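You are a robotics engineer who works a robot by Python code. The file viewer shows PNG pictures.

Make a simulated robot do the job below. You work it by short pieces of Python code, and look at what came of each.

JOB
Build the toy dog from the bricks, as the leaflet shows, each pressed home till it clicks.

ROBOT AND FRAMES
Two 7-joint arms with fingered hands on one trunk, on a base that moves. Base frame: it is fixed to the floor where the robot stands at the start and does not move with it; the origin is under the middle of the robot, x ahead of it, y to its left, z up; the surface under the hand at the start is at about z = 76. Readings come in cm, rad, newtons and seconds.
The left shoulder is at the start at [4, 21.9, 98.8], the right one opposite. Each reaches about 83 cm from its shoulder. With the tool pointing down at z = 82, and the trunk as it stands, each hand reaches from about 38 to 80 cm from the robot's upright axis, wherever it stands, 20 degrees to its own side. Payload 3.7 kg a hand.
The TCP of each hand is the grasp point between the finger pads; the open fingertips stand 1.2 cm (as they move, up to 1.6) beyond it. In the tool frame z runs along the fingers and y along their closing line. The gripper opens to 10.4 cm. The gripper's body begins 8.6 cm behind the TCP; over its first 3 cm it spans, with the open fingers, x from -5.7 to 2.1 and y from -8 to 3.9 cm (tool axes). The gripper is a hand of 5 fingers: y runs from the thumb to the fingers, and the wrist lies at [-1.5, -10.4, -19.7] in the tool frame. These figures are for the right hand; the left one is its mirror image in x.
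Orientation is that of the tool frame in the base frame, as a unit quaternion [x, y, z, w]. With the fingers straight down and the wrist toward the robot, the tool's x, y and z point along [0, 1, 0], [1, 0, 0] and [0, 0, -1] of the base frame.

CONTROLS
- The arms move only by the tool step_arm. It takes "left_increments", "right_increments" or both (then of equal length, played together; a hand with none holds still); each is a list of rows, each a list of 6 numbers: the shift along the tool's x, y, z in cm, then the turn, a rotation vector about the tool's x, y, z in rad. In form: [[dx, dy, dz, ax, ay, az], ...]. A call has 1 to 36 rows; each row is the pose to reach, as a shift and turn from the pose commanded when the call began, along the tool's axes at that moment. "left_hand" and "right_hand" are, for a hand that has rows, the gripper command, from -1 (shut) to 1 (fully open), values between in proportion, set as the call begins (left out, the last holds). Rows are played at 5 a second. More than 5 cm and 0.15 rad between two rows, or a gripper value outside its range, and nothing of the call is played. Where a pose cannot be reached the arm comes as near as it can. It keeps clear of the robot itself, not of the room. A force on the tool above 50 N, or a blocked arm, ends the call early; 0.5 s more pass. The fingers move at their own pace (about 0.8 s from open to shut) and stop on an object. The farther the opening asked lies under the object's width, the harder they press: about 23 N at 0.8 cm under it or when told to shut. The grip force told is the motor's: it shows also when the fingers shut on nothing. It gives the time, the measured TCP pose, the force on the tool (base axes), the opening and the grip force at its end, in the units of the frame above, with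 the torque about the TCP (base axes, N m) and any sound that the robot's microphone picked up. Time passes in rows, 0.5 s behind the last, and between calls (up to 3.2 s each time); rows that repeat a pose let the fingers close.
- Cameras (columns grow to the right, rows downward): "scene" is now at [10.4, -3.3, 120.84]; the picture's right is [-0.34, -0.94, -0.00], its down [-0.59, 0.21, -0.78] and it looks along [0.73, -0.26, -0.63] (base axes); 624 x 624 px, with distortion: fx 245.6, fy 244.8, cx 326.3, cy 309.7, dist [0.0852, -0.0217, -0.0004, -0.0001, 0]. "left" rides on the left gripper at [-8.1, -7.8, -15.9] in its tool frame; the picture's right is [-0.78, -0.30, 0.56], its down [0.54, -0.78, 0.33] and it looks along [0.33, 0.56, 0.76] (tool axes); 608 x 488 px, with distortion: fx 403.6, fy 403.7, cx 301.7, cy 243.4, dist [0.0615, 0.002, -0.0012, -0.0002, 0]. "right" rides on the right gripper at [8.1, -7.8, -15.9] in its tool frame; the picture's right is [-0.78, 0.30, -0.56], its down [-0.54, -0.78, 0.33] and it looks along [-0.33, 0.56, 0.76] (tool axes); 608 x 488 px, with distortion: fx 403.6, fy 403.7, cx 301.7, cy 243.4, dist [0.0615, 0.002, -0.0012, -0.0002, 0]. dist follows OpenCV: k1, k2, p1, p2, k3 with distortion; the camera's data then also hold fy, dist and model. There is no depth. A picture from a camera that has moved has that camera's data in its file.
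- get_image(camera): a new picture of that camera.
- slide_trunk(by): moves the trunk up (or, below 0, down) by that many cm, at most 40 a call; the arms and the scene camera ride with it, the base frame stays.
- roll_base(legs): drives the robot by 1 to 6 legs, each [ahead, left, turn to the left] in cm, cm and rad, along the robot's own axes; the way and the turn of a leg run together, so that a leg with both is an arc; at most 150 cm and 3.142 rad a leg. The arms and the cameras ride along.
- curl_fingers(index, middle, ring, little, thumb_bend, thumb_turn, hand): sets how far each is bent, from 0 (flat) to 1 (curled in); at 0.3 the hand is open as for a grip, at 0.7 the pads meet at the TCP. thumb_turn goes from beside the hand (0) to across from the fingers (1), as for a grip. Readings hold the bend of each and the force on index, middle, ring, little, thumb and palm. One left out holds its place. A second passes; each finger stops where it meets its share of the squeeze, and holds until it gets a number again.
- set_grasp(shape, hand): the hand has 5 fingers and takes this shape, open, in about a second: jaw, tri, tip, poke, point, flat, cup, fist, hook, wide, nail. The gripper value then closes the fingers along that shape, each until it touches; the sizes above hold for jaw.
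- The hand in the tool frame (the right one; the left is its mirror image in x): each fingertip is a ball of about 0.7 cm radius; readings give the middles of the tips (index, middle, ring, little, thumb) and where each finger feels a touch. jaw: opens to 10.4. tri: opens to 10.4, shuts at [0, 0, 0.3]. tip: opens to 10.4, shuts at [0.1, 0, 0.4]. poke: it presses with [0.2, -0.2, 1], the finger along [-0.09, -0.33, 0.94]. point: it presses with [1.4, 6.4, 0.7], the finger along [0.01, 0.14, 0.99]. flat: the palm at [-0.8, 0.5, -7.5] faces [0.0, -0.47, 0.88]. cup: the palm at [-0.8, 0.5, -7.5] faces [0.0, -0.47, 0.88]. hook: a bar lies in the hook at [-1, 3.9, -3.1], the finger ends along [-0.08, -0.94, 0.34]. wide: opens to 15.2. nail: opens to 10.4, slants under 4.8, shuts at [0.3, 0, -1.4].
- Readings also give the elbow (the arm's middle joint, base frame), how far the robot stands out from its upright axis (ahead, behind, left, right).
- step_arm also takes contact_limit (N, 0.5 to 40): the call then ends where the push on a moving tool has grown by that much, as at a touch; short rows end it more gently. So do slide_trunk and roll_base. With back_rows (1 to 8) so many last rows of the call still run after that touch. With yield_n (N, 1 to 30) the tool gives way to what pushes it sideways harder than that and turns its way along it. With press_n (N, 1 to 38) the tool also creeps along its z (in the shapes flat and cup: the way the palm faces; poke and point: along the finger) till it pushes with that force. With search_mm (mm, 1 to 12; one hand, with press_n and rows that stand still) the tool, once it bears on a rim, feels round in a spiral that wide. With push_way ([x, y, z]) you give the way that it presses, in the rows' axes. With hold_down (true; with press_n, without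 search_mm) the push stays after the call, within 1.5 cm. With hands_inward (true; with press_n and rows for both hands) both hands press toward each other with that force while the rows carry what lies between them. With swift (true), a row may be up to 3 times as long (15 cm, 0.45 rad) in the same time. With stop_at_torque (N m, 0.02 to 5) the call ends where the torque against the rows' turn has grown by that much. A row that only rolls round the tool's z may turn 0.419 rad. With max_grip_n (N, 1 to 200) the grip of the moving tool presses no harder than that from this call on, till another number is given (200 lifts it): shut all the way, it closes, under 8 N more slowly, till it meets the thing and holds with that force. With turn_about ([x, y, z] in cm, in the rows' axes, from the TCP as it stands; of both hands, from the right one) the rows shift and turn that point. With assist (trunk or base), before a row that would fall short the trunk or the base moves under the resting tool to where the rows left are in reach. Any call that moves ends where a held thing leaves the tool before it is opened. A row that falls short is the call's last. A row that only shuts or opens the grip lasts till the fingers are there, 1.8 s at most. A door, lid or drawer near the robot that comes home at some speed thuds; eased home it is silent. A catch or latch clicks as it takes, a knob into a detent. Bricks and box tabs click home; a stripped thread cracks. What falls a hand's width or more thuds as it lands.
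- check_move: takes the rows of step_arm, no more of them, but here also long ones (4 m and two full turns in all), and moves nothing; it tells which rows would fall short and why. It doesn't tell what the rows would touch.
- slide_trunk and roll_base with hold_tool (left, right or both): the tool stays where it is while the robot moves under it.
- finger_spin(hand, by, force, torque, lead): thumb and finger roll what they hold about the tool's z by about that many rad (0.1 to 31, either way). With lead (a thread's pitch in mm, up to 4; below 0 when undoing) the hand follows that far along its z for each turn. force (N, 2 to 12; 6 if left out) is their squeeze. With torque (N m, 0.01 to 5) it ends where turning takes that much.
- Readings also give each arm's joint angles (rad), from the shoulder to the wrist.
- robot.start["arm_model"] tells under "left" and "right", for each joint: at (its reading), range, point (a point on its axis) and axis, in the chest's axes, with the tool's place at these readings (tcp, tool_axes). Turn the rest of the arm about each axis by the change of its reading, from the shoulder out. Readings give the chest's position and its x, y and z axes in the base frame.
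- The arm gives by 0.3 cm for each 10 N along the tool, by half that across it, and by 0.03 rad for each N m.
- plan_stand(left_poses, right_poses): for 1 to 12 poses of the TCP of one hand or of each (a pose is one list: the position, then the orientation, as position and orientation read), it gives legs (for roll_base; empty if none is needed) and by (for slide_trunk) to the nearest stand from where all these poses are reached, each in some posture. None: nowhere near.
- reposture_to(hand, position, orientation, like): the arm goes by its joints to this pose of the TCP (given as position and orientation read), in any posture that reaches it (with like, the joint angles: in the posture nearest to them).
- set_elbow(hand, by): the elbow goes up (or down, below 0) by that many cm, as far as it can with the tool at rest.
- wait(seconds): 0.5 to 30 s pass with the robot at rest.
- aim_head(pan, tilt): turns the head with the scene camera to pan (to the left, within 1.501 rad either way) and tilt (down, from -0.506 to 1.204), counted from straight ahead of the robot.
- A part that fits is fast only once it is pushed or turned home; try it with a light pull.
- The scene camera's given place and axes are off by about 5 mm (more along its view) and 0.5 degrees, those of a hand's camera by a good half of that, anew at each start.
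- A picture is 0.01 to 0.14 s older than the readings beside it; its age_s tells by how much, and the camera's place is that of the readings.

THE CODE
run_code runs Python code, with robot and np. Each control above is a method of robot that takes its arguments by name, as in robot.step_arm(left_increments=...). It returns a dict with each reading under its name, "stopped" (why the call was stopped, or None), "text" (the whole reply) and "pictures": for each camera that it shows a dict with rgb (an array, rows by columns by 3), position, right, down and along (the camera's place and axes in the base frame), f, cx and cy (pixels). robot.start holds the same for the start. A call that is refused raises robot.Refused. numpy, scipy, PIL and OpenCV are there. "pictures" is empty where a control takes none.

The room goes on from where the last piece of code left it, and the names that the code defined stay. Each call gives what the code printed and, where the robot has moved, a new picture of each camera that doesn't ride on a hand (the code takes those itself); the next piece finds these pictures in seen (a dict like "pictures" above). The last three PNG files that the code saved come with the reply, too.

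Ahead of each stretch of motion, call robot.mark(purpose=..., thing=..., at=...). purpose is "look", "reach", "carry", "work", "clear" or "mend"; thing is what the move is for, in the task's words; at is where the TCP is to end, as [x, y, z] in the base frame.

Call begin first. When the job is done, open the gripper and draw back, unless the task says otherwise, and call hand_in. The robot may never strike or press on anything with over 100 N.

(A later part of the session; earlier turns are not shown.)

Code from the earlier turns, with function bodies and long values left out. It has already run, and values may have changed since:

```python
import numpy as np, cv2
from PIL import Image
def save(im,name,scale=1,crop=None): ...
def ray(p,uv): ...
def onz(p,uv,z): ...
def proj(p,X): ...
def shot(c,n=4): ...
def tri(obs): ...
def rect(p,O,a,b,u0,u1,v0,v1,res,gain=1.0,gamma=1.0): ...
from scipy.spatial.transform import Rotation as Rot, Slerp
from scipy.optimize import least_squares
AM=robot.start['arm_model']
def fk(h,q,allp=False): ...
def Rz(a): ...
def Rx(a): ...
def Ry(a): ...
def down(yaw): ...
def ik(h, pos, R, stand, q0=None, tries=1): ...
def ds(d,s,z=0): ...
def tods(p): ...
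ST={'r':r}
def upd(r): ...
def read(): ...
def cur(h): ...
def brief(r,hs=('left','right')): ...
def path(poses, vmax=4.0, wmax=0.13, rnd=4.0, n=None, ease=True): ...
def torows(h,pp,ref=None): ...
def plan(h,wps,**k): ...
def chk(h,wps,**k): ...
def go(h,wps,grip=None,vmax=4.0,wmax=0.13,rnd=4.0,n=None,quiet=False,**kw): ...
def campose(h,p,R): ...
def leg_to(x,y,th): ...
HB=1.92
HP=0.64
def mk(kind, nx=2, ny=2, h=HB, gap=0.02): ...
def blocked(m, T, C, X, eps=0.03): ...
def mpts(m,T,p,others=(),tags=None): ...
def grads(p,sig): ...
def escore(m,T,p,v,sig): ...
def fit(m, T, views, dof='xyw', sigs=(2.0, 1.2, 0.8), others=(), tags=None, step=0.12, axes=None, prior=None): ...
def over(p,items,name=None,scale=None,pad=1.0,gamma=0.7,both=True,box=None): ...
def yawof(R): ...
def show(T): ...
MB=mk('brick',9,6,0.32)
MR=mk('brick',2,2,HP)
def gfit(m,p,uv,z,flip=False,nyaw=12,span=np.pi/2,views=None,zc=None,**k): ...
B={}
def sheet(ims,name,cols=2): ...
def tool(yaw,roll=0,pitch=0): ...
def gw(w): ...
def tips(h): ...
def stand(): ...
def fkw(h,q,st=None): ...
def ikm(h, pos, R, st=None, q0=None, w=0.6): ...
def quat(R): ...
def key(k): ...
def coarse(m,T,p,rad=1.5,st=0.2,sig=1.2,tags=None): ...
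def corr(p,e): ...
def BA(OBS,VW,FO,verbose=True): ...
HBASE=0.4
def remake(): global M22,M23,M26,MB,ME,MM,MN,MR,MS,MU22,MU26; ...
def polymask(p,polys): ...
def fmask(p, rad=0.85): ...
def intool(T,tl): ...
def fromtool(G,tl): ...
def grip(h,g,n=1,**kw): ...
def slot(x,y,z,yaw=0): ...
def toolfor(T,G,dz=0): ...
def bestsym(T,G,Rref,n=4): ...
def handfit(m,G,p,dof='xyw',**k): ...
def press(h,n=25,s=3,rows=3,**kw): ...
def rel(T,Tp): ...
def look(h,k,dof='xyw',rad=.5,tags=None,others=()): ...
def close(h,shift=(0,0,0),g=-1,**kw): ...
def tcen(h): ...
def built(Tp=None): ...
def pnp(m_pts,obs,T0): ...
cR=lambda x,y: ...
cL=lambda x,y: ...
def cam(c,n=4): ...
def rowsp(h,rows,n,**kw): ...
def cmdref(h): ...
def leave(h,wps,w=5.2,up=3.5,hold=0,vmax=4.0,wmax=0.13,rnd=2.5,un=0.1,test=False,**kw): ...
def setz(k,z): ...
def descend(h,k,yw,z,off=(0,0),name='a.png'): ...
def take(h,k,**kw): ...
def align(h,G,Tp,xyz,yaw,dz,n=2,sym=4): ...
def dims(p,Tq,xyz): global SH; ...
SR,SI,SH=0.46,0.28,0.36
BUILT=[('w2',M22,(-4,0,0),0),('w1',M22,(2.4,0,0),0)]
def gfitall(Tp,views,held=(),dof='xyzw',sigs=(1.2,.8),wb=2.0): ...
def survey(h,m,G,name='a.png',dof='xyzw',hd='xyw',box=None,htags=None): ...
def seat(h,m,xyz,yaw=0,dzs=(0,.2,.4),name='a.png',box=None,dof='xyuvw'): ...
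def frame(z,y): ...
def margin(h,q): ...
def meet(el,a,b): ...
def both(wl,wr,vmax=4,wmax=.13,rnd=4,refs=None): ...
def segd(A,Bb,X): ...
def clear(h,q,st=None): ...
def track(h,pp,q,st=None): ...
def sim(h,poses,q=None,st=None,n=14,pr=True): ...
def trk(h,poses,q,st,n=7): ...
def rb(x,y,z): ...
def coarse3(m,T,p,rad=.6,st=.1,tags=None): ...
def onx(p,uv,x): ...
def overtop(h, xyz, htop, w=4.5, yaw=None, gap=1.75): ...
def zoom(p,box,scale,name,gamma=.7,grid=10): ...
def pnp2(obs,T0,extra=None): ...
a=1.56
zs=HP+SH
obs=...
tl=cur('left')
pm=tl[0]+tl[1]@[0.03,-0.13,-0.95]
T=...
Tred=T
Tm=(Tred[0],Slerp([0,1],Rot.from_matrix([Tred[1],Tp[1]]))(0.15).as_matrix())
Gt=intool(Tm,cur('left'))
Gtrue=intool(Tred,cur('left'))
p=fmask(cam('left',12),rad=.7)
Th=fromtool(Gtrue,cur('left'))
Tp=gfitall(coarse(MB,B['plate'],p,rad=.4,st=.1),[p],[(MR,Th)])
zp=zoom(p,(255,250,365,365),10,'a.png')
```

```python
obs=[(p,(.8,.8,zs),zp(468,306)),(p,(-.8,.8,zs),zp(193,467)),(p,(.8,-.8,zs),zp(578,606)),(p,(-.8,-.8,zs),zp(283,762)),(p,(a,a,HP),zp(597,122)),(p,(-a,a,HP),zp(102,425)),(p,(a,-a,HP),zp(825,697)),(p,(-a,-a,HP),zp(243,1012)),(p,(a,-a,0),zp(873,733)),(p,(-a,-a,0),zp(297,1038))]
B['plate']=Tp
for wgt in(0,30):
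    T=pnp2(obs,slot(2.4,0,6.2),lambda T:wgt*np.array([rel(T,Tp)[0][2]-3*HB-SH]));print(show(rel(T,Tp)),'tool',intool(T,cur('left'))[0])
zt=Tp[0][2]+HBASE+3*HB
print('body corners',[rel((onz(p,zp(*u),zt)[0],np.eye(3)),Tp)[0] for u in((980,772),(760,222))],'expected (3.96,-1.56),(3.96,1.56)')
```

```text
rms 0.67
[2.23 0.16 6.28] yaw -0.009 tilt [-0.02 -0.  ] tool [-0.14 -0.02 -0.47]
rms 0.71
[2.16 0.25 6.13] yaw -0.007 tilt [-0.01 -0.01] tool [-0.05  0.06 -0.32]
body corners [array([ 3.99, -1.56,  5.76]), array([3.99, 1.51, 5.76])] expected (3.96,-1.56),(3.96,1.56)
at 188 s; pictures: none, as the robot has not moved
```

```python
def nudge(h,dx,dy,dw=0,lift=0.35,end=0.15):
    p0,R0=cur(h);d=B['plate'][1]@[dx,dy,0];Rn=Rz(dw)@R0
    r=upd(robot.step_arm(**{h+'_increments':torows(h,[(p0+[0,0,lift],R0),(p0+d+[0,0,lift],Rn),(p0+d+[0,0,end],Rn)])}));brief(r,[h]);return r
def pdown(h,n,rows=5,**kw):
    return rowsp(h,[[0]*6]*rows,n,push_way=list(map(float,cur(h)[1].T@[0,0,-1])),**kw)
r=nudge('left',0.2,-0.18,0.007,lift=.4,end=.25)
robot.mark(purpose='work',thing='red plate',at=list(map(float,cur('left')[0]-[0,0,.5])))
r=pdown('left',5)
p=fmask(cam('left',12),rad=.7);Tp=gfitall(coarse(MB,B['plate'],p,rad=.4,st=.1),[p],[(MR,slot(2.4,0,3*HB+.2))]);print(show(Tp));B['plate']=Tp
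zp=zoom(p,(255,250,365,365),10,'a.png');over(p,[(MR,slot(2.4,0,3*HB)),(MB,Tp)]+built(Tp),'b.png',scale=7,box=(245,240,385,375),gamma=.6);
```

```text
t 189.3 stopped: None
  left [ 73.69 -65.84  82.32] q [0.73, 0.682, -0.023, 0.043] F [-0.3, 0.7, 0.4] w 2.71 gf 5.1 ff [5.5, 0.0, 0.0, 0.0, 5.6, 0.1]
     J [1.573, 0.159, -1.88, 1.232, -2.176, 1.082, -1.562] elbow [54.15, -34.45, 109.77]
  + left_touch : [[0.04, 1.47, -0.99], None, None, None, [0.15, -1.61, -0.93]]
  + left joints allow a turn about the tool's z of : [0.873, -1.047]
t 190.5 stopped: None
  left [ 73.56 -65.9   82.08] q [0.731, 0.681, -0.024, 0.044] F [-0.8, 0.9, 5.6] w 2.75 gf 4.7 ff [7.1, 0.0, 0.1, 0.0, 8.4, 0.1]
     J [1.567, 0.157, -1.88, 1.229, -2.182, 1.077, -1.56] elbow [53.99, -34.95, 109.8]
  + left_mean force : [-0.39, 0.34, 3.06]
  + left_touch : [[-0.02, 1.51, -1.01], None, None, None, [0.11, -1.58, -0.83]]
  + right_mean force : [0.23, -0.02, 0.05]
  + left joints allow a turn about the tool's z of : [0.873, -0.873]
[ 73.66 -63.56  75.99] yaw -1.647 tilt [0. 0.]
b.png box 245 240 385 375 scale 7
at 191 s; pictures: scene, a.png, b.png
```

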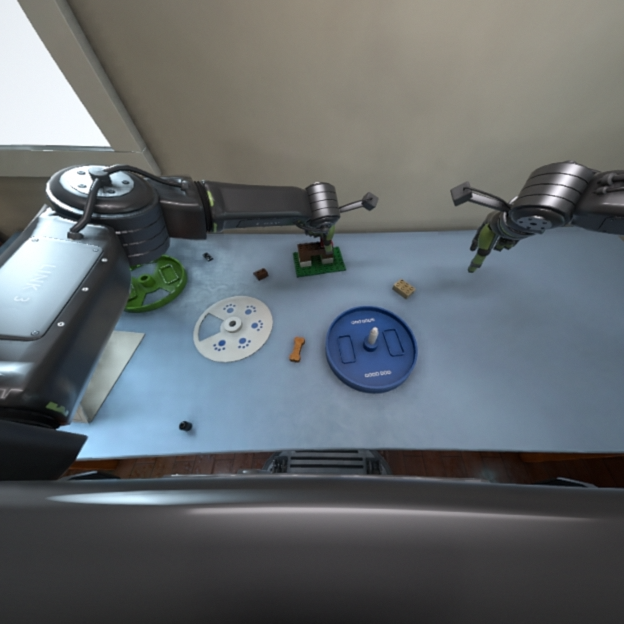

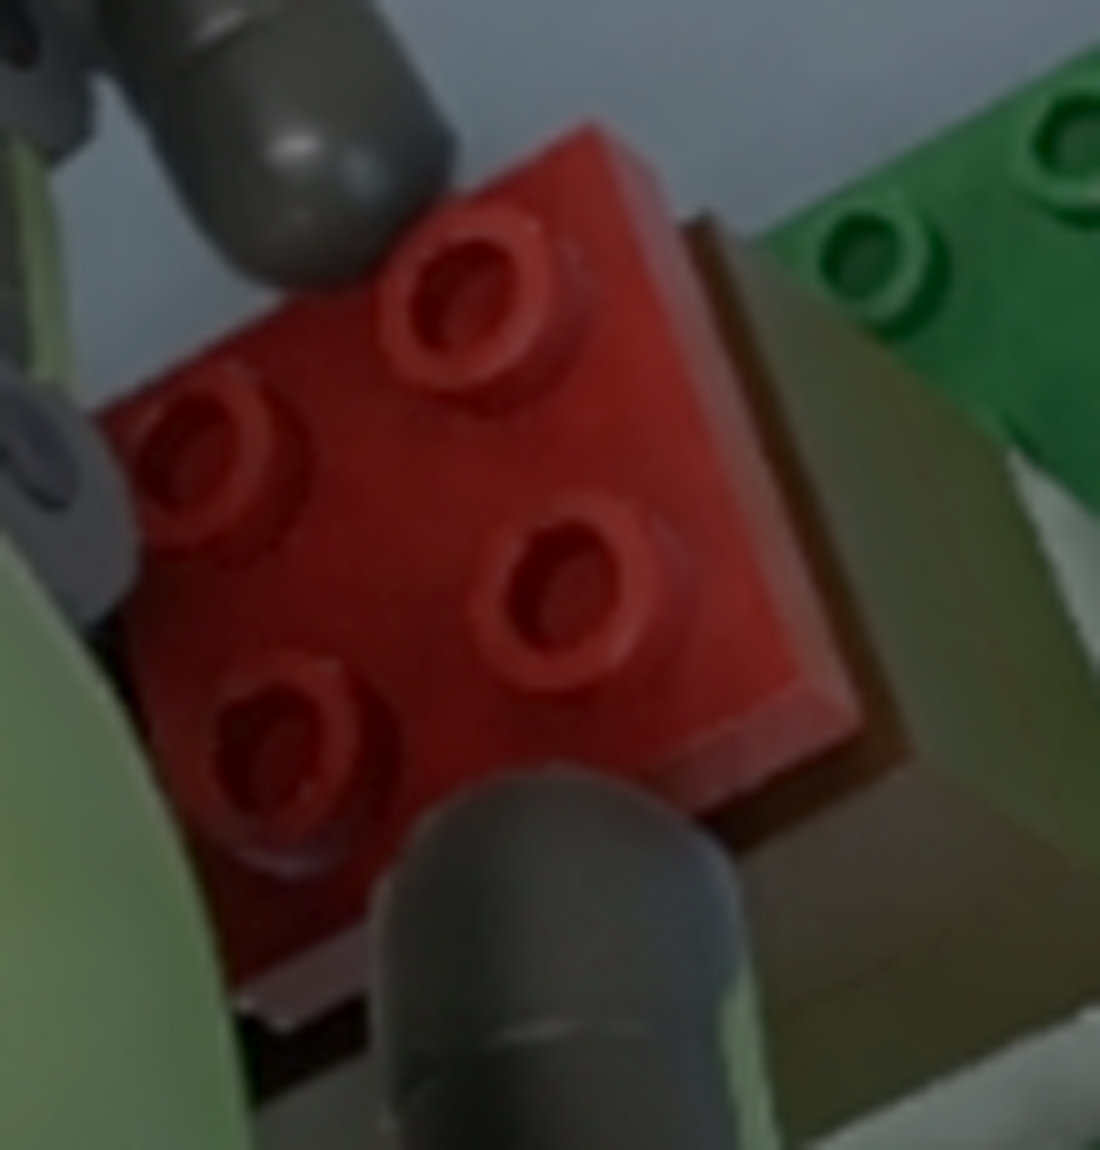

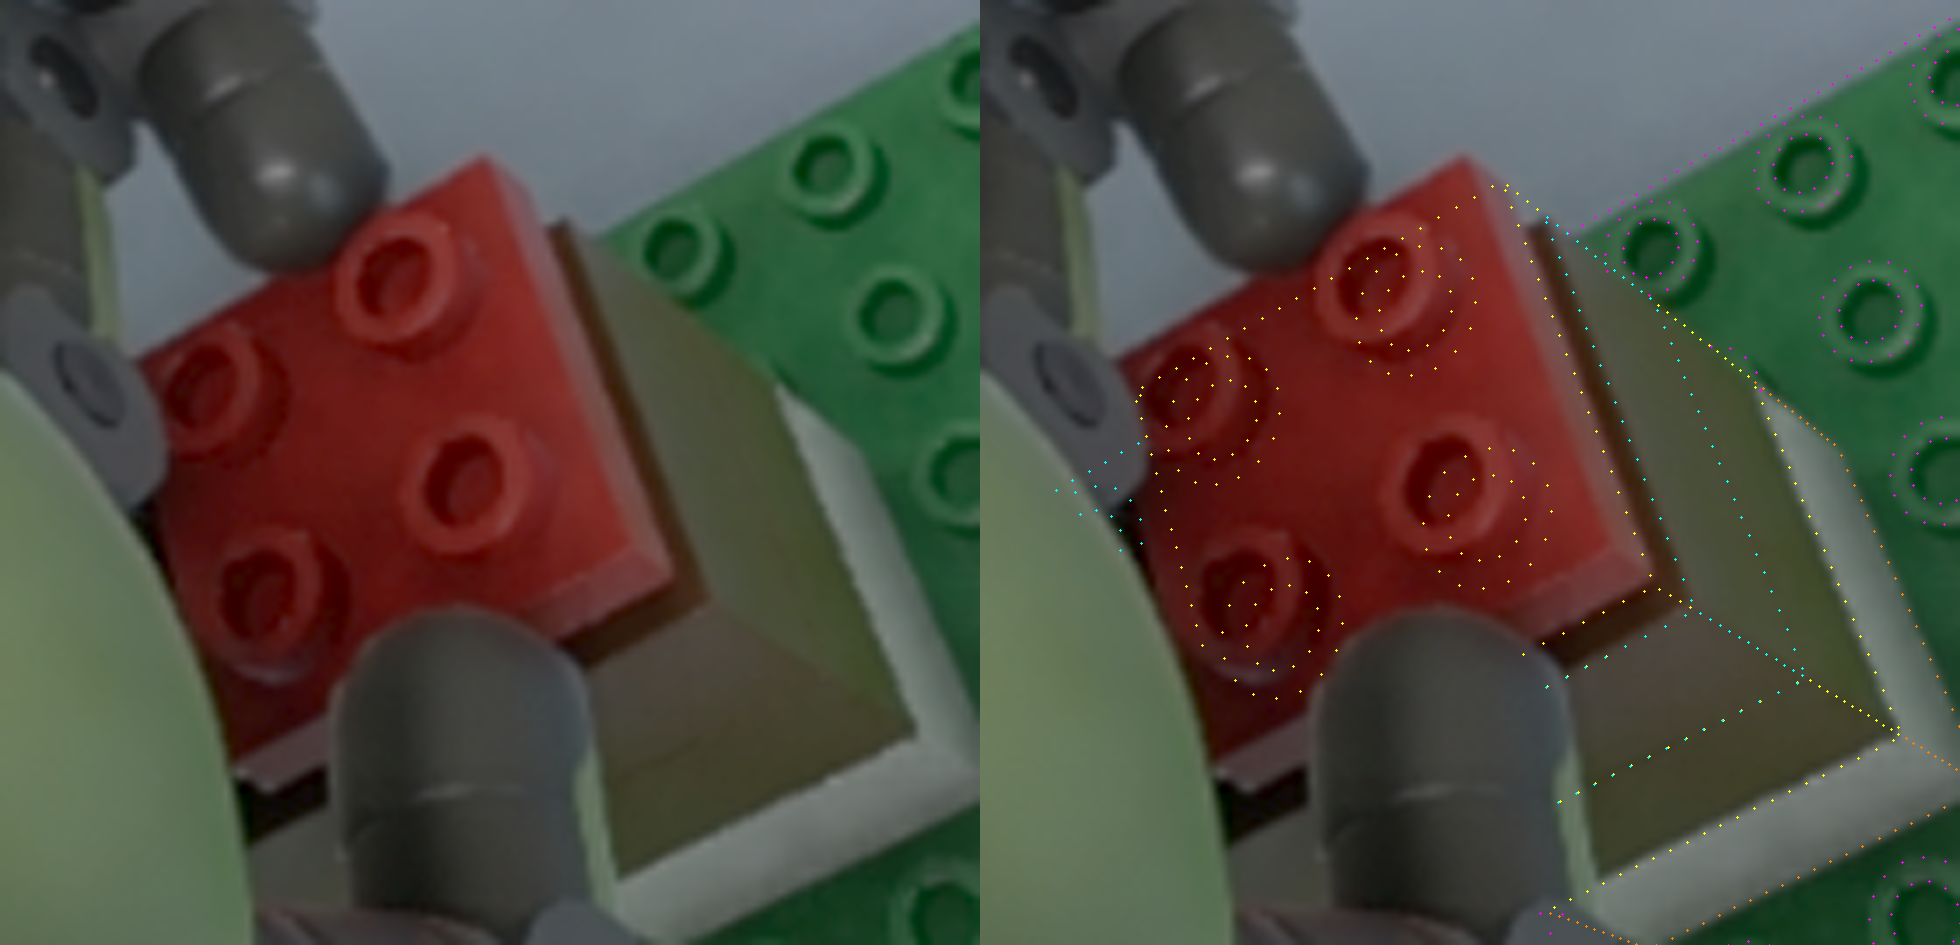

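```python
def obsred(zs,hp,a): return [(p,(.8,.8,zs),zp(465,302)),(p,(-.8,.8,zs),zp(188,455)),(p,(.8,-.8,zs),zp(566,590)),(p,(-.8,-.8,zs),zp(268,748)),(p,(a,a,hp),zp(595,118)),(p,(-a,a,hp),zp(100,418)),(p,(a,-a,hp),zp(808,682)),(p,(-a,-a,hp),zp(236,995)),(p,(a,-a,0),zp(863,722)),(p,(-a,-a,0),zp(284,1032))]
def f(x):
    sh,hp,a=x[3:6];T=slot(x[0],x[1],3*HB+sh,x[2]);return np.concatenate([proj(p,T[0]+T[1]@np.array(X))[0]-np.array(uv) for _,X,uv in obsred(hp+sh,hp,a)])
s=least_squares(f,[2.4,0,0,.4,.64,1.57]);print(np.round(s.x,3),np.sqrt(np.mean(s.fun**2)))
zt=Tp[0][2]+HBASE+3*HB
print('body corners',[rel((onz(p,zp(*u),zt)[0],np.eye(3)),Tp)[0] for u in((917,762),(710,213))])
```

```text
[2.39 0.12 0.   0.47 0.5  1.55] 0.6637411011377721
body corners [array([ 3.98, -1.53,  5.76]), array([4.  , 1.52, 5.76])]
at 191 s; pictures: none, as the robot has not moved
```

```python
import inspect, time
brief(ST['r'])
print(tips('left'))
p=fmask(cam('left',6));zoom(p,(225,235,415,425),5,'a.png')
```

```text
t 190.5 stopped: None
  left [ 73.56 -65.9   82.08] q [0.731, 0.681, -0.024, 0.044] F [-0.8, 0.9, 5.6] w 2.75 gf 4.7 ff [7.1, 0.0, 0.1, 0.0, 8.4, 0.1]
     J [1.567, 0.157, -1.88, 1.229, -2.182, 1.077, -1.56] elbow [53.99, -34.95, 109.8]
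  right [ 53.01 -94.48  88.78] q [0.916, 0.402, -0.013, 0.0] F [-1.0, -0.4, -1.7] w 5.28 gf 0.1 ff [0.0, 0.0, 0.0, 0.0, 0.0, 0.0]
     J [1.974, 1.037, -2.133, 1.936, 1.023, -1.213, 1.496] elbow [19.35, -101.18, 116.39]
  + left_mean force : [-0.39, 0.34, 3.06]
  + left_touch : [[-0.02, 1.51, -1.01], None, None, None, [0.11, -1.58, -0.83]]
  + right_mean force : [0.23, -0.02, 0.05]
  + left joints allow a turn about the tool's z of : [0.873, -0.873]
[[-0.24  2.   -1.39]
 [ 0.92 -0.29 -5.7 ]
 [ 2.5  -0.46 -6.34]
 [ 3.68 -0.68 -6.94]
 [-0.23 -2.27 -1.49]]
at 191 s; pictures: a.png
```

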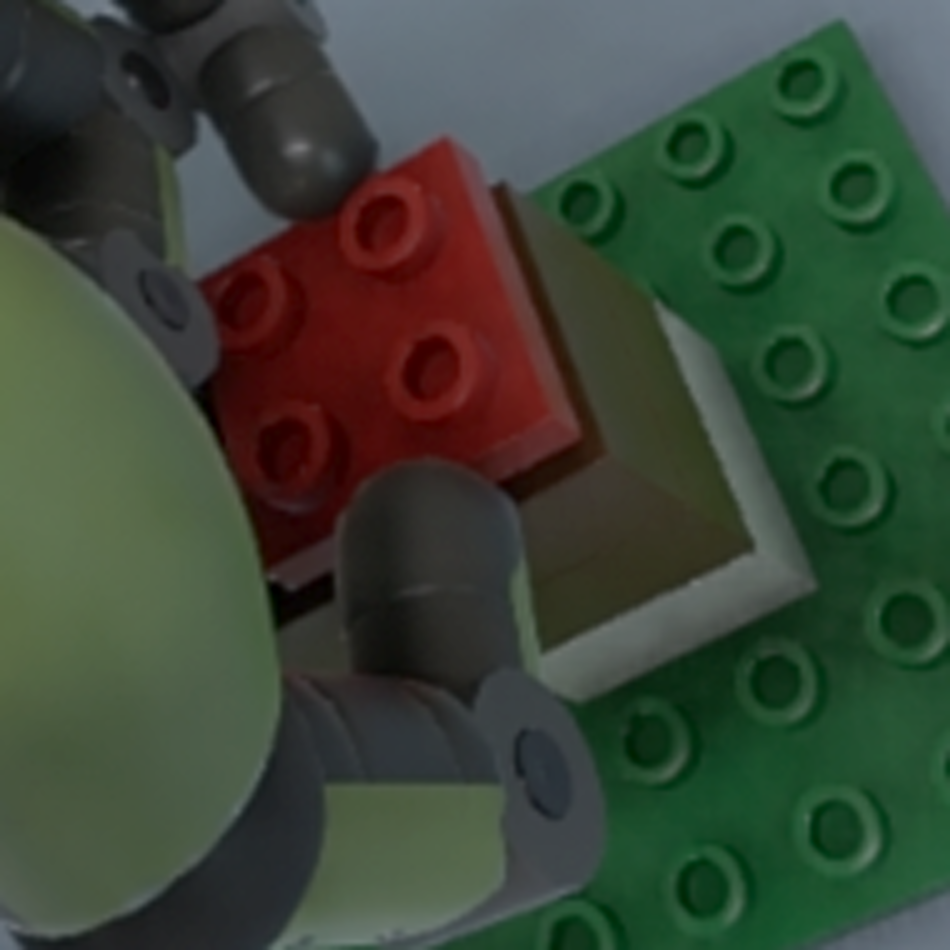

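```python
robot.mark(purpose='work',thing='red 2x2 plate',at=[73.43,-65.89,81.7])
r=nudge('left',0,-0.13,lift=.45,end=.25)
r=pdown('left',6,rows=6)
p=fmask(cam('left',6));zoom(p,(225,235,415,425),5,'a.png');print(tips('left'))
```

```text
t 191.6 stopped: None
  left [ 73.43 -65.9   82.12] q [0.731, 0.681, -0.024, 0.044] F [-0.2, 0.3, 1.8] w 2.75 gf 5.3 ff [6.3, 0.0, 0.1, 0.1, 6.1, 0.0]
     J [1.569, 0.159, -1.881, 1.237, -2.183, 1.082, -1.553] elbow [53.92, -34.73, 109.48]
  + left_touch : [[0.04, 1.45, -0.99], None, None, None, [0.11, -1.73, -0.91]]
  + left joints allow a turn about the tool's z of : [0.873, -1.047]
t 192.9 stopped: None
  left [ 73.28 -65.77  82.06] q [0.73, 0.681, -0.023, 0.045] F [-1.1, 0.9, 6.1] w 2.79 gf 5.2 ff [7.5, 0.0, 0.0, 0.1, 8.3, 0.0]
     J [1.567, 0.157, -1.881, 1.232, -2.185, 1.079, -1.553] elbow [54.05, -34.8, 109.38]
  + left_mean force : [-0.62, 0.15, 4.85]
  + left_touch : [[0.05, 1.45, -1.01], None, None, None, [0.08, -1.64, -0.88]]
  + right_mean force : [0.23, 0.21, -0.17]
  + left joints allow a turn about the tool's z of : [0.873, -1.047]
[[-0.24  2.   -1.39]
 [ 0.92 -0.29 -5.7 ]
 [ 2.5  -0.46 -6.34]
 [ 3.68 -0.68 -6.94]
 [-0.23 -2.27 -1.49]]
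at 193 s; pictures: scene, a.png
```

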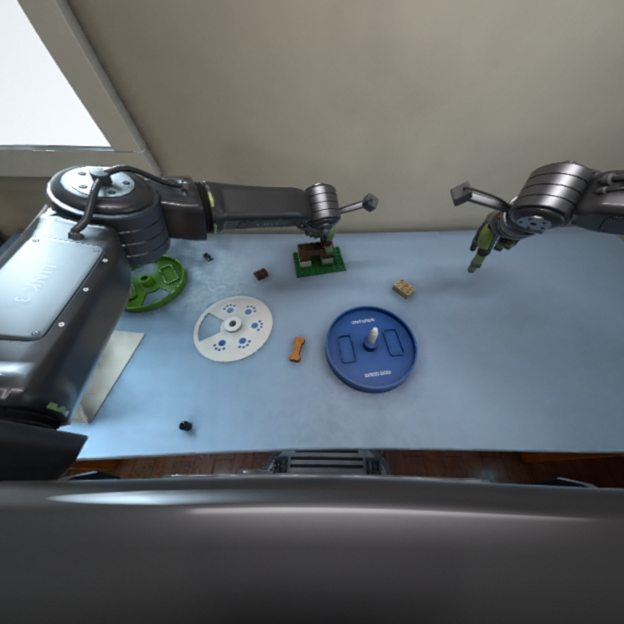

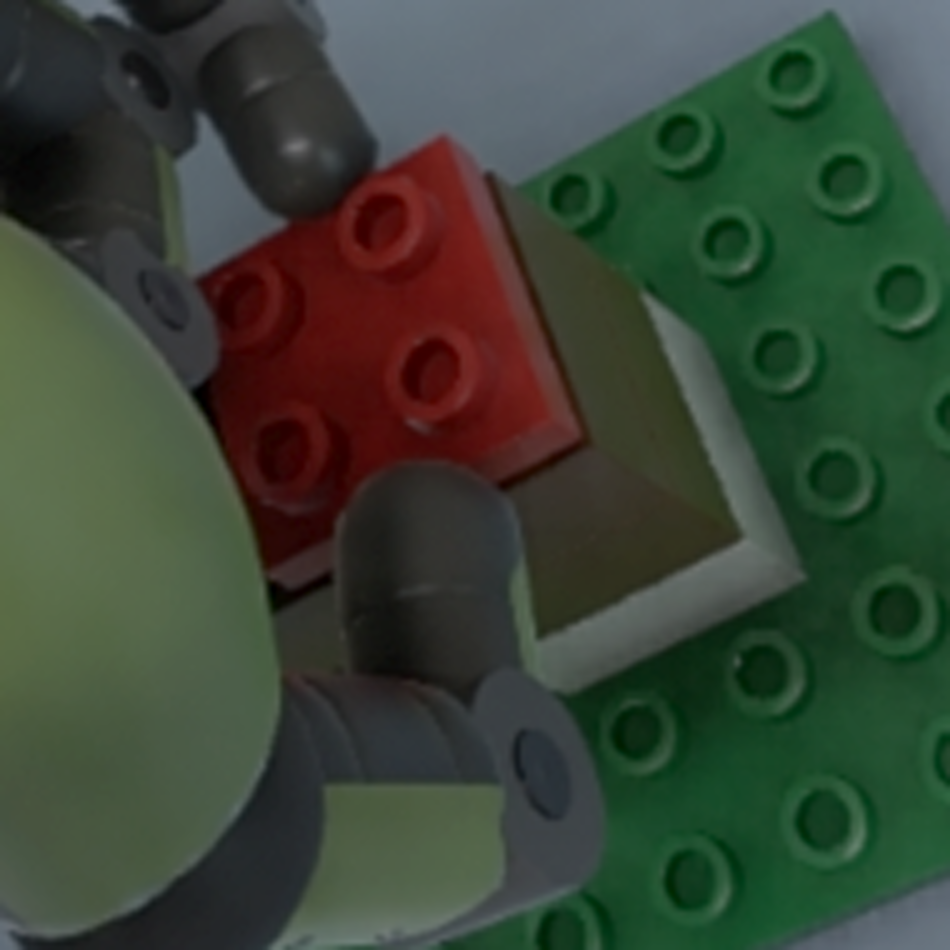

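```python
robot.mark(purpose='work',thing='red 2x2 plate',at=[73.3,-65.8,81.8])
r=pdown('left',27,rows=8,max_grip_n=14,left_hand=-1)
print(r['text'][-600:])
p=fmask(cam('left',6));zoom(p,(225,235,415,425),5,'a.png');print(tips('left'))
```

```text
t 194.7 stopped: None
  left [ 73.38 -65.95  81.1 ] q [0.729, 0.682, -0.023, 0.052] F [-1.5, 3.2, 24.4] w 2.96 gf 14.3 ff [28.2, 0.1, 0.0, 0.0, 21.9, 0.1]
     J [1.543, 0.148, -1.89, 1.21, -2.211, 1.054, -1.536] elbow [53.81, -35.16, 108.84]
  + left_mean force : [-2.36, 2.71, 18.07]
  + left_touch : [[-0.47, 1.51, -1.5], None, None, None, [0.02, -1.69, -0.79]]
  + right_mean force : [0.2, 0.05, -0.13]
  + left joints allow a turn about the tool's z of : [0.698, -0.873]
.1, 0.0, 0.0]
right_fingertips: [[0.94, 3.36, 0.39], [-0.78, 3.41, 0.42], [-2.48, -0.68, -5.52], [-3.64, -0.85, -6.21], [0.05, -3.51, 0.37]]
right_joint angles: [1.972, 1.033, -2.135, 1.932, 1.025, -1.211, 1.494]
right_elbow: [19.56, -101.08, 116.17]
left joints allow a turn about the tool's z of: [0.698, -0.873]
trunk travel left (down, up): [-34.1, 13.0]
robot x, y, heading: [13.07, -49.08, -0.275]
stands out: [69.0, 38.0, 32.1, 56.0]
chest position: [12.72, -49.05, 110.39]
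chest axes: [[0.9618, -0.2738, 0.0014], [0.2738, 0.9618, 0.0011], [-0.0017, -0.0006, 1.0]]
head pan, tilt: [0.0, 0.981]
[[-0.31  1.94 -1.8 ]
 [ 0.91 -0.28 -5.94]
 [ 2.53 -0.45 -6.42]
 [ 3.75 -0.51 -7.1 ]
 [-0.17 -2.25 -1.44]]
at 195 s; pictures: scene, a.png
```

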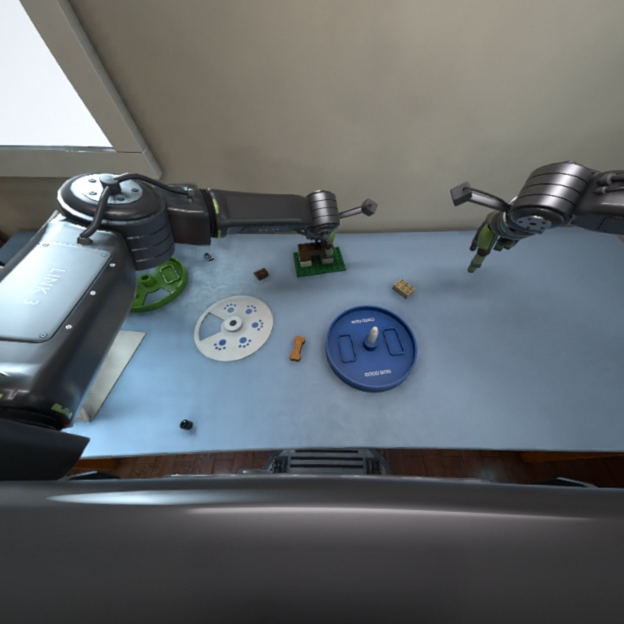

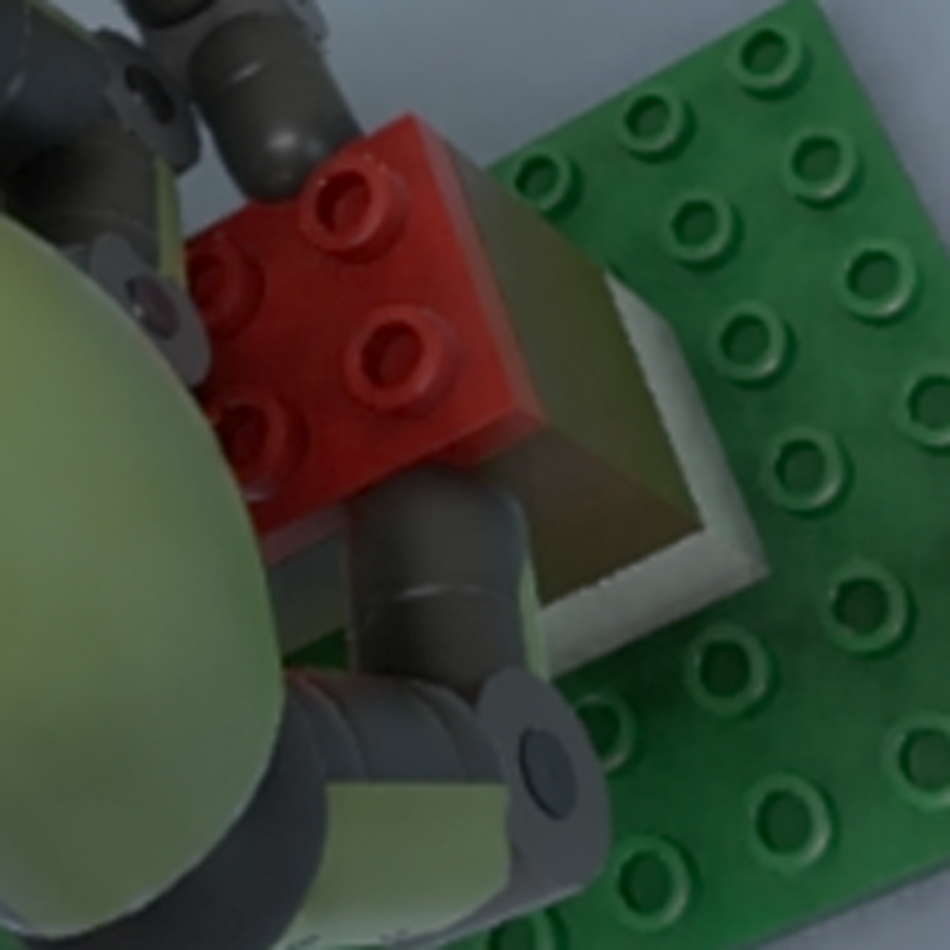

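```python
print(r['text'][:1500]);print(list(r.keys()))
zoom(p,(275,250,365,340),11,'a.png',gamma=.55)
```

```text
time: 194.7
left_position: [73.38, -65.95, 81.1]
left_orientation: [0.729, 0.682, -0.023, 0.052]
left_wrist_force: [-1.5, 3.2, 24.4]
left_mean force: [-2.36, 2.71, 18.07]
left_torque: [-0.08, 0.06, 0.1]
left_gripper_width: 2.96
left_gripper_force: 14.3
left_shape: nail
left_bend: [0.73, 1.0, 1.0, 1.0, 0.5, 1.0]
left_finger forces: [28.2, 0.1, 0.0, 0.0, 21.9, 0.1]
left_fingertips: [[-0.31, 1.94, -1.8], [0.91, -0.28, -5.94], [2.53, -0.45, -6.42], [3.75, -0.51, -7.1], [-0.17, -2.25, -1.44]]
left_touch: [[-0.47, 1.51, -1.5], -, -, -, [0.02, -1.69, -0.79]]
left_joint angles: [1.543, 0.148, -1.89, 1.21, -2.211, 1.054, -1.536]
left_elbow: [53.81, -35.16, 108.84]
right_position: [52.83, -94.5, 88.94]
right_orientation: [0.916, 0.401, -0.013, 0.002]
right_wrist_force: [-0.3, -0.1, 0.8]
right_mean force: [0.2, 0.05, -0.13]
right_torque: [0.05, 0.02, 0.0]
right_gripper_width: 5.28
right_gripper_force: 0.2
right_shape: tri
right_bend: [0.5, 0.49, 0.95, 0.96, 0.5, 1.0]
right_finger forces: [0.1, 0.0, 0.0, 0.1, 0.0, 0.0]
right_fingertips: [[0.94, 3.36, 0.39], [-0.78, 3.41, 0.42], [-2.48, -0.68, -5.52], [-3.64, -0.85, -6.21], [0.05, -3.51, 0.37]]
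right_joint angles: [1.972, 1.033, -2.135, 1.932, 1.025, -1.211, 1.494]
right_elbow: [19.56, -101.08, 116.17]
left joints allow a turn about the tool's z of: [0.698, -0.873]
trunk travel left (down, up): [-34.1, 13.0]
robot x, y, heading: [13.07, -49.08, -0.275]
stands out: [69.0, 38.0, 32.1, 56.0]
chest position: [12.72, -49.05, 110.39]
chest axes
['stopped', 'text', 'time', 'left_position', 'left_orientation', 'left_wrist_force', 'left_mean force', 'left_torque', 'left_gripper_width', 'left_gripper_force', 'left_shape', 'left_bend', 'left_finger forces', 'left_fingertips', 'left_touch', 'left_joint angles', 'left_elbow', 'right_position', 'right_orientation', 'right_wrist_force', 'right_mean force', 'right_torque', 'right_gripper_width', 'right_gripper_force', 'right_shape', 'right_bend', 'right_finger forces', 'right_fingertips', 'right_joint angles', 'right_elbow', "left joints allow a turn about the tool's z of", 'trunk travel left (down, up)', 'robot x, y, heading', 'stands out', 'chest position', 'chest axes', 'head pan, tilt', 'pictures']
at 195 s; pictures: a.png
```

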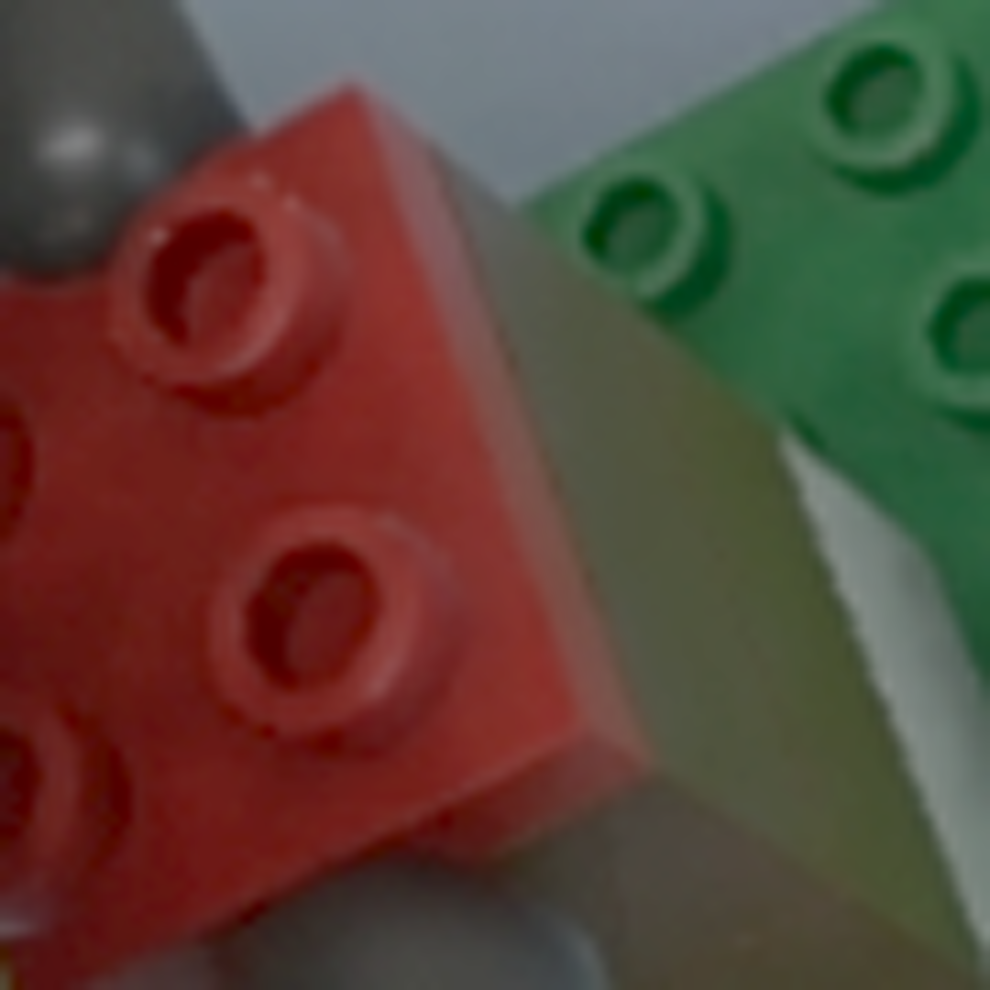

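```python
robot.mark(purpose='work',thing='red 2x2 plate',at=[73.4,-65.9,82.4])
print(slot(2.4,0,3*HB+HP+SH)[0], cur('left')[0])
r=overtop('left',(2.4,0,3*HB),HP,w=4.2,gap=0.05)
p=fmask(cam('left',6));zoom(p,(225,235,415,425),5,'a.png');print(tips('left'))
T=coarse(MB,B['plate'],p,rad=.4,st=.1);T=gfitall(T,[p],[(MR,slot(2.4,0,3*HB))]);print(show(T))
tp=cur('left');c_=(tips('left')[0]+tips('left')[4])/2;print('tips centre rel plate',rel((tp[0]+tp[1]@c_,np.eye(3)),T)[0])
```

```text
[ 73.48 -65.95  83.15] [ 73.38 -65.95  81.1 ]
t 196.2 stopped: None
  left [ 73.34 -65.99  83.07] q [0.734, 0.679, 0.0, -0.008] F [0.3, 0.1, -0.4] w 4.29 gf 0.0 ff [0.1, 0.0, 0.0, 0.0, 0.1, 0.0]
     J [1.593, 0.084, -1.876, 1.126, -2.073, 1.159, -1.703] elbow [53.4, -37.13, 110.55]
  + left joints allow a turn about the tool's z of : [0.873, -0.873]
t 197.7 stopped: None
  left [ 73.65 -66.04  83.29] q [0.734, 0.679, 0.002, -0.001] F [0.2, 0.6, 1.1] w 1.21 gf 1.2 ff [0.1, 0.0, 0.0, 0.0, 0.1, 0.0]
     J [1.595, 0.094, -1.878, 1.14, -2.091, 1.148, -1.686] elbow [53.9, -36.55, 110.61]
  + left_mean force : [-0.21, -0.05, 0.15]
  + right_mean force : [0.04, 0.02, 0.06]
  + left joints allow a turn about the tool's z of : [0.873, -0.873]
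[[-0.39  0.82 -1.41]
 [ 0.92 -0.34 -4.7 ]
 [ 2.47 -0.73 -5.51]
 [ 3.62 -0.78 -6.15]
 [-0.21 -2.02 -1.5 ]]
[ 73.58 -63.64  76.15] yaw -1.647 tilt [0. 0.]
tips centre rel plate [ 2.7  -0.36  8.19]
at 198 s; pictures: scene, a.png
```

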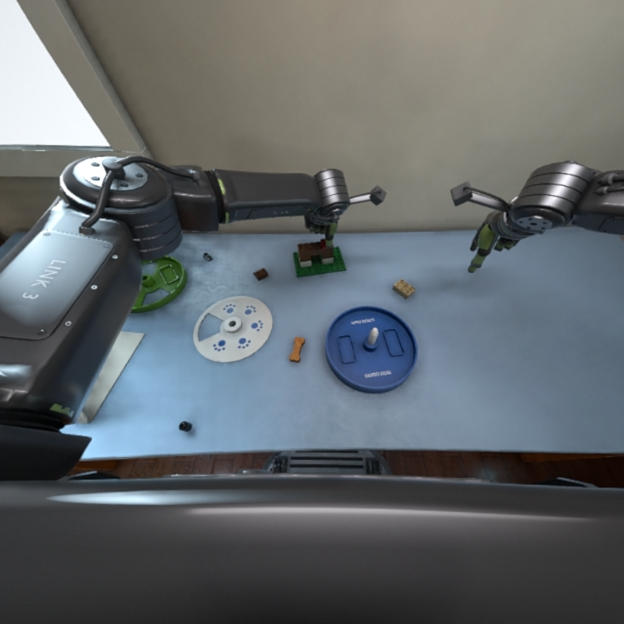

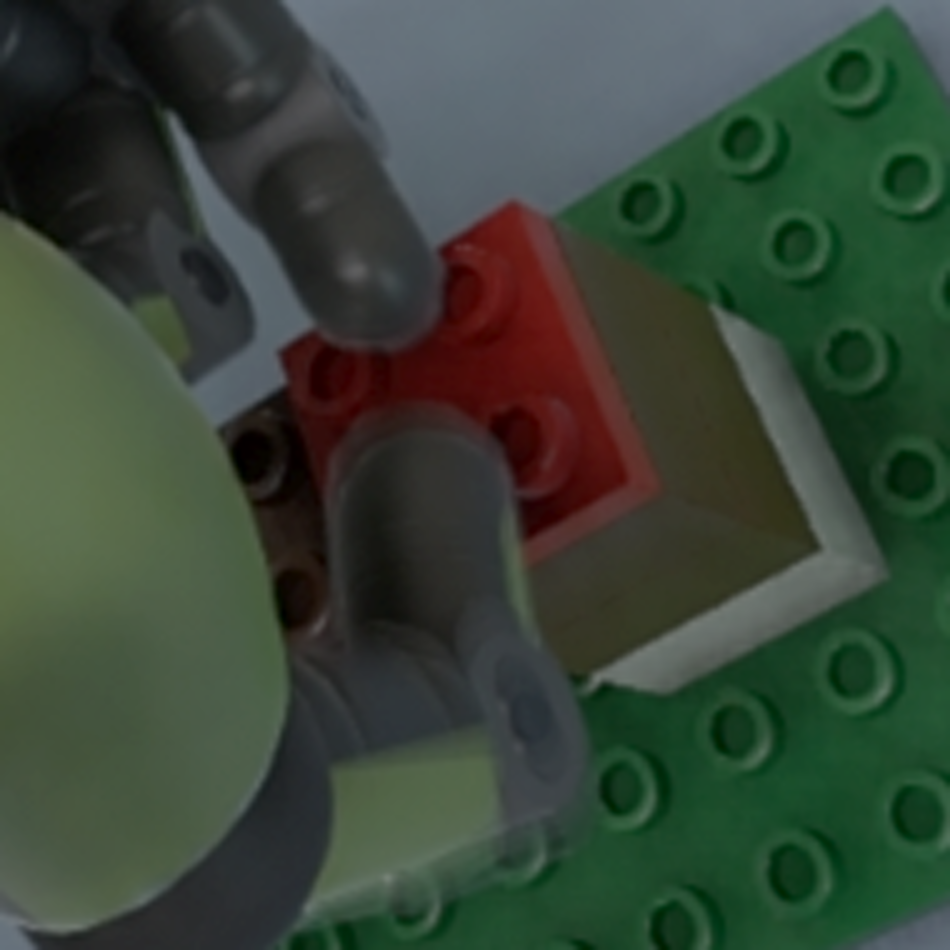

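```python
p0,R0=cur('left');d=R0.T@(B['plate'][1]@[-0.3,-0.2,0]+[0,0,-0.55])
r=rowsp('left',[list(d)+[0,0,0]]*9,30,push_way=[0,0,1],max_grip_n=200,left_hand=-1)
p=fmask(cam('left',6));zoom(p,(225,235,415,425),5,'a.png');print(tips('left'))
```

```text
t 200.5 stopped: None
  left [ 73.76 -65.76  82.46] q [0.734, 0.679, 0.004, 0.015] F [-0.2, 1.4, 30.2] w 0.24 gf 22.8 ff [59.3, 0.0, 0.1, 0.0, 0.0, 0.0]
     J [1.574, 0.099, -1.89, 1.141, -2.133, 1.117, -1.651] elbow [53.51, -36.6, 109.63]
  + left_mean force : [-0.01, 0.87, 25.59]
  + left_touch : [[-0.47, 0.24, -1.11], None, None, None, None]
  + right_mean force : [0.12, -0.08, -0.07]
  + left joints allow a turn about the tool's z of : [0.873, -0.873]
  + heard : click
[[-0.56  0.26 -1.72]
 [ 0.81 -0.26 -5.89]
 [ 2.53 -0.45 -6.5 ]
 [ 3.77 -0.64 -7.03]
 [-0.33 -0.71 -1.69]]
at 200 s; pictures: scene, a.png
```

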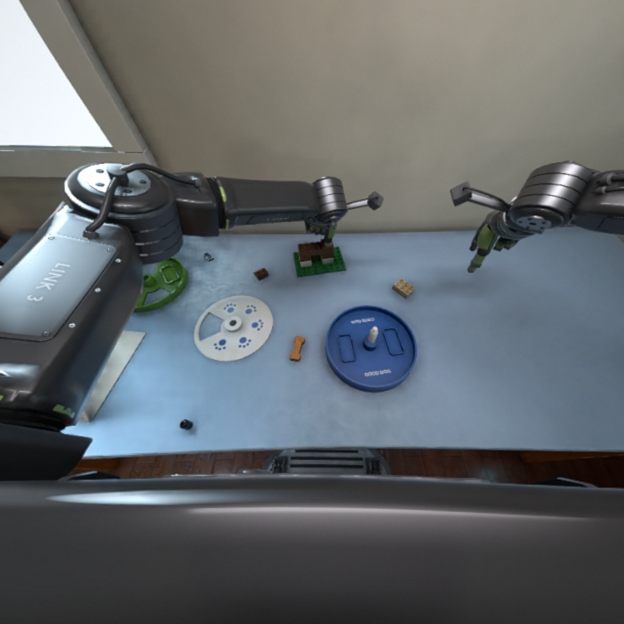

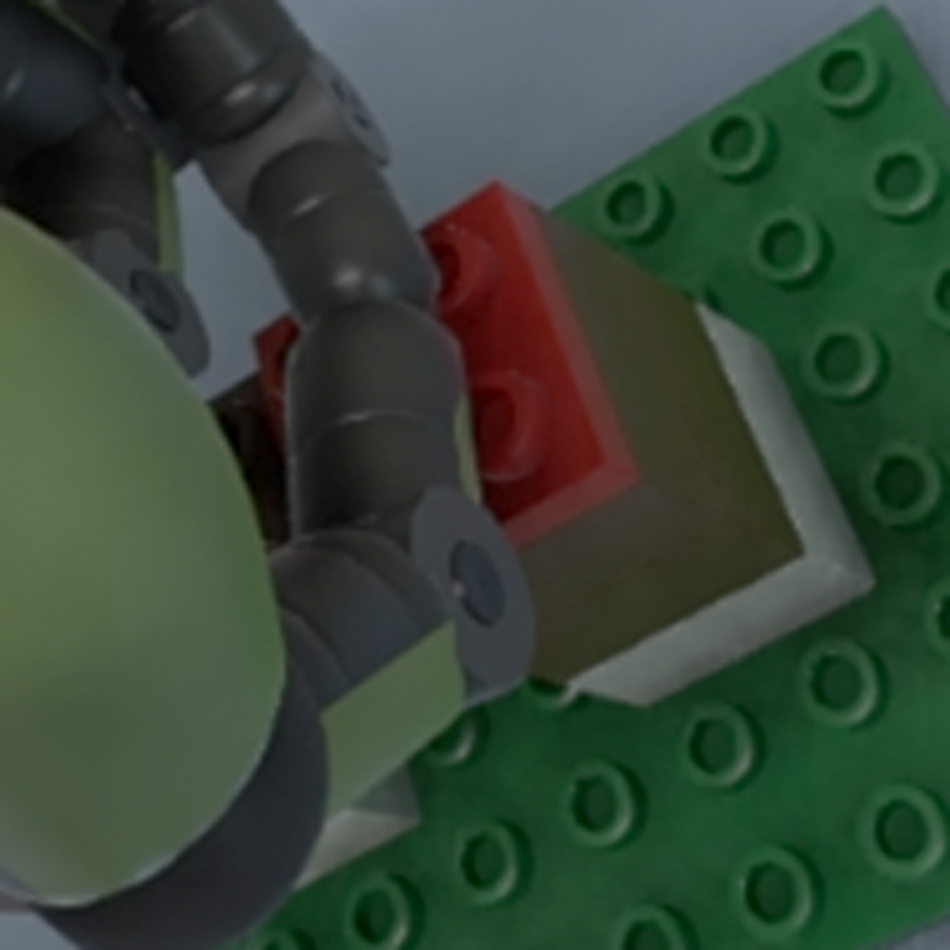

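```python
BUILT.append(('red',MR,(2.4,0,3*HB),0))
print(AM['left']['range'])
st0=stand();print(st0)
P1=np.r_[B['s1'][0][:2],77.5];PD=slot(-4,0,3*HB)[0]+[0,0,1.3]
for h in('left','right'):
  for dz in(0,-6,-12,6):
    st=[st0[0],st0[1],st0[2],st0[3]+dz]
    for yw in (1.883,):
        e,q=ikm(h,P1,down(yw),st,np.array(ST['r'][h+'_joint angles']));print(h,dz,yw,'e %.2f'%e,'margin',margin(h,q).round(2),'q',q.round(2),'clear',clear(h,q,st))
p0,R0=cur('left')
for dz in(0,-6,-12):
    st=[st0[0],st0[1],st0[2],st0[3]+dz]
    q=sim('left',[(p0,R0),(p0+[0,0,4],R0),(P1+[0,0,7],down(1.883)),(P1,down(1.883))],st=st,n=24)
    q=sim('left',[(P1,down(1.883)),(P1+[0,0,9],down(1.883)),(PD+[0,0,3],down(-.076)),(PD,down(-.076))],q=q,st=st,n=24)
```

```text
[[-1.15192, 2.96706], [-0.40143, 2.56563], [-2.56563, 2.56563], [0.03491, 2.51327], [-2.86234, 2.86234], [-2.00713, 2.00713], [-3.00197, 3.00197]]
[12.7, -49.17, -0.275, 110.28]
left 0 1.883 e 0.06 margin [1.54 0.4  0.65 0.43 1.22 0.16 2.48] q [ 1.42 -0.   -1.92  0.47 -1.64  1.85 -0.52] clear [16.06  2.   25.51]
left -6 1.883 e 0.04 margin [1.39 0.45 0.54 0.59 1.39 0.11 2.53] q [ 1.58  0.05 -2.03  0.62 -1.48  1.9  -0.48] clear [14.39  2.   26.02]
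left -12 1.883 e 0.04 margin [1.25 0.46 0.47 0.64 1.5  0.05 2.51] q [ 1.72  0.06 -2.1   0.67 -1.36  1.96 -0.49] clear [14.12  1.99 25.74]
left 6 1.883 e 0.58 margin [1.7  0.3  0.79 0.18 1.01 0.26 2.38] q [ 1.27 -0.11 -1.78  0.21 -1.85  1.75 -0.62] clear [19.32  2.12 24.25]
right 0 1.883 e 5.77 margin [1.63 0.02 1.07 0.19 0.85 0.8  1.31] q [ 1.33 -0.38 -1.49  0.22  2.01 -1.2  -1.69] clear [34.4   2.94  9.93]
right -6 1.883 e 5.15 margin [1.53 0.02 1.07 0.2  0.8  0.72 1.37] q [ 1.44 -0.38 -1.49  0.23  2.06 -1.29 -1.63] clear [34.71  2.52  6.84]
right -12 1.883 e 4.90 margin [1.43 0.02 1.08 0.2  0.76 0.64 1.42] q [ 1.54 -0.38 -1.48  0.24  2.11 -1.37 -1.58] clear [34.91  2.2   3.84]
right 6 1.883 e 6.76 margin [1.74 0.02 1.07 0.17 0.9  0.9  1.25] q [ 1.23 -0.38 -1.49  0.21  1.97 -1.1  -1.75] clear [33.97  3.51 12.99]
left err 0.00 margin 0.05 clear leaflet/table/peg [13.95  2.   21.96] q [ 1.4  -0.   -1.82  0.45 -1.74  1.87 -0.54] elbow [ 60.44 -24.42 104.46]
left err 0.00 margin 0.05 clear leaflet/table/peg [10.39  5.01 23.36] q [ 1.67  0.26 -1.97  1.33 -2.07  1.09 -1.64] elbow [ 60.4  -15.89 112.53]
left err 0.00 margin 0.05 clear leaflet/table/peg [12.97  2.   21.96] q [ 1.59  0.04 -2.06  0.61 -1.44  1.89 -0.48] elbow [ 61.06 -22.75 103.94]
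left err 0.00 margin 0.05 clear leaflet/table/peg [10.75  5.01 23.36] q [ 1.87  0.24 -2.09  1.36 -1.87  1.06 -1.67] elbow [ 59.51 -16.5  112.44]
left err 0.00 margin 0.05 clear leaflet/table/peg [12.54  2.   21.95] q [ 1.77  0.02 -2.32  0.67 -1.16  1.88 -0.52] elbow [ 60.65 -23.29 103.31]
left err 0.00 margin 0.05 clear leaflet/table/peg [12.    5.01 23.36] q [ 2.07  0.18 -2.23  1.35 -1.61  0.99 -1.75] elbow [ 57.55 -18.08 112.28]
at 200 s; pictures: none, as the robot has not moved
```

```python
p0,R0=cur('left')
robot.mark(purpose='clear',thing='red 2x2 plate',at=list(p0+[-0.5,3,4.5]))
r=leave('left',[(p0+[-0.5,3,4.8],down(0.1))],w=None,up=3.0,un=0.3)
r=upd(robot.set_grasp(shape='tri',hand='left'));brief(r,['left'])
ps=cam('scene',4)
zoom(ps,(195,225,375,300),10,'a.png')
p=fmask(cam('left',6));save(p['rgb'],'b.png',2)
c1=P1+down(1.883)@[0.45,0,0]
chk('left',[(c1+[0,-3,9],down(1.5)),(c1+[0,0,4],down(1.883)),(c1,down(1.883))])
```

```text
t 201.3 stopped: stopped in row 2 (left hand): the held thing left the tool; the commanded pose is now the measured one
  left [ 73.58 -65.8   82.64] q [0.735, 0.678, 0.001, 0.011] F [-0.4, 0.1, 2.0] w 0.0 gf 23.4 ff [0.0, 0.0, 0.0, 0.0, 0.0, 0.1]
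     J [1.587, 0.108, -1.887, 1.159, -2.115, 1.126, -1.658] elbow [53.77, -36.41, 110.39]
  + left joints allow a turn about the tool's z of : [0.873, -0.873]
  + stopped in row 2 (left hand) : the held thing left the tool; the commanded pose is now the measured one
t 202.2 stopped: None
  left [ 74.14 -65.89  84.04] q [0.735, 0.678, -0.006, 0.009] F [4.8, -0.9, 21.9] w 9.28 gf 0.1 ff [0.0, 0.0, 0.0, 0.0, 40.9, 0.0]
     J [1.6, 0.105, -1.868, 1.129, -2.082, 1.131, -1.7] elbow [53.93, -36.3, 110.59]
  + left_touch : [None, None, None, None, [0.01, -5.31, 0.85]]
WARNING camera place differs by 0.7350859161119121
18 rows: every row is in reach
left fingertips at the last pose, as now bent (base frame): [[70.9, -40.7, 75.9], [69.2, -41.1, 75.8], [69.7, -48.0, 81.7], [68.5, -48.3, 82.4], [74.1, -53.3, 76.5]]
at 203 s; pictures: scene, a.png, b.png
```

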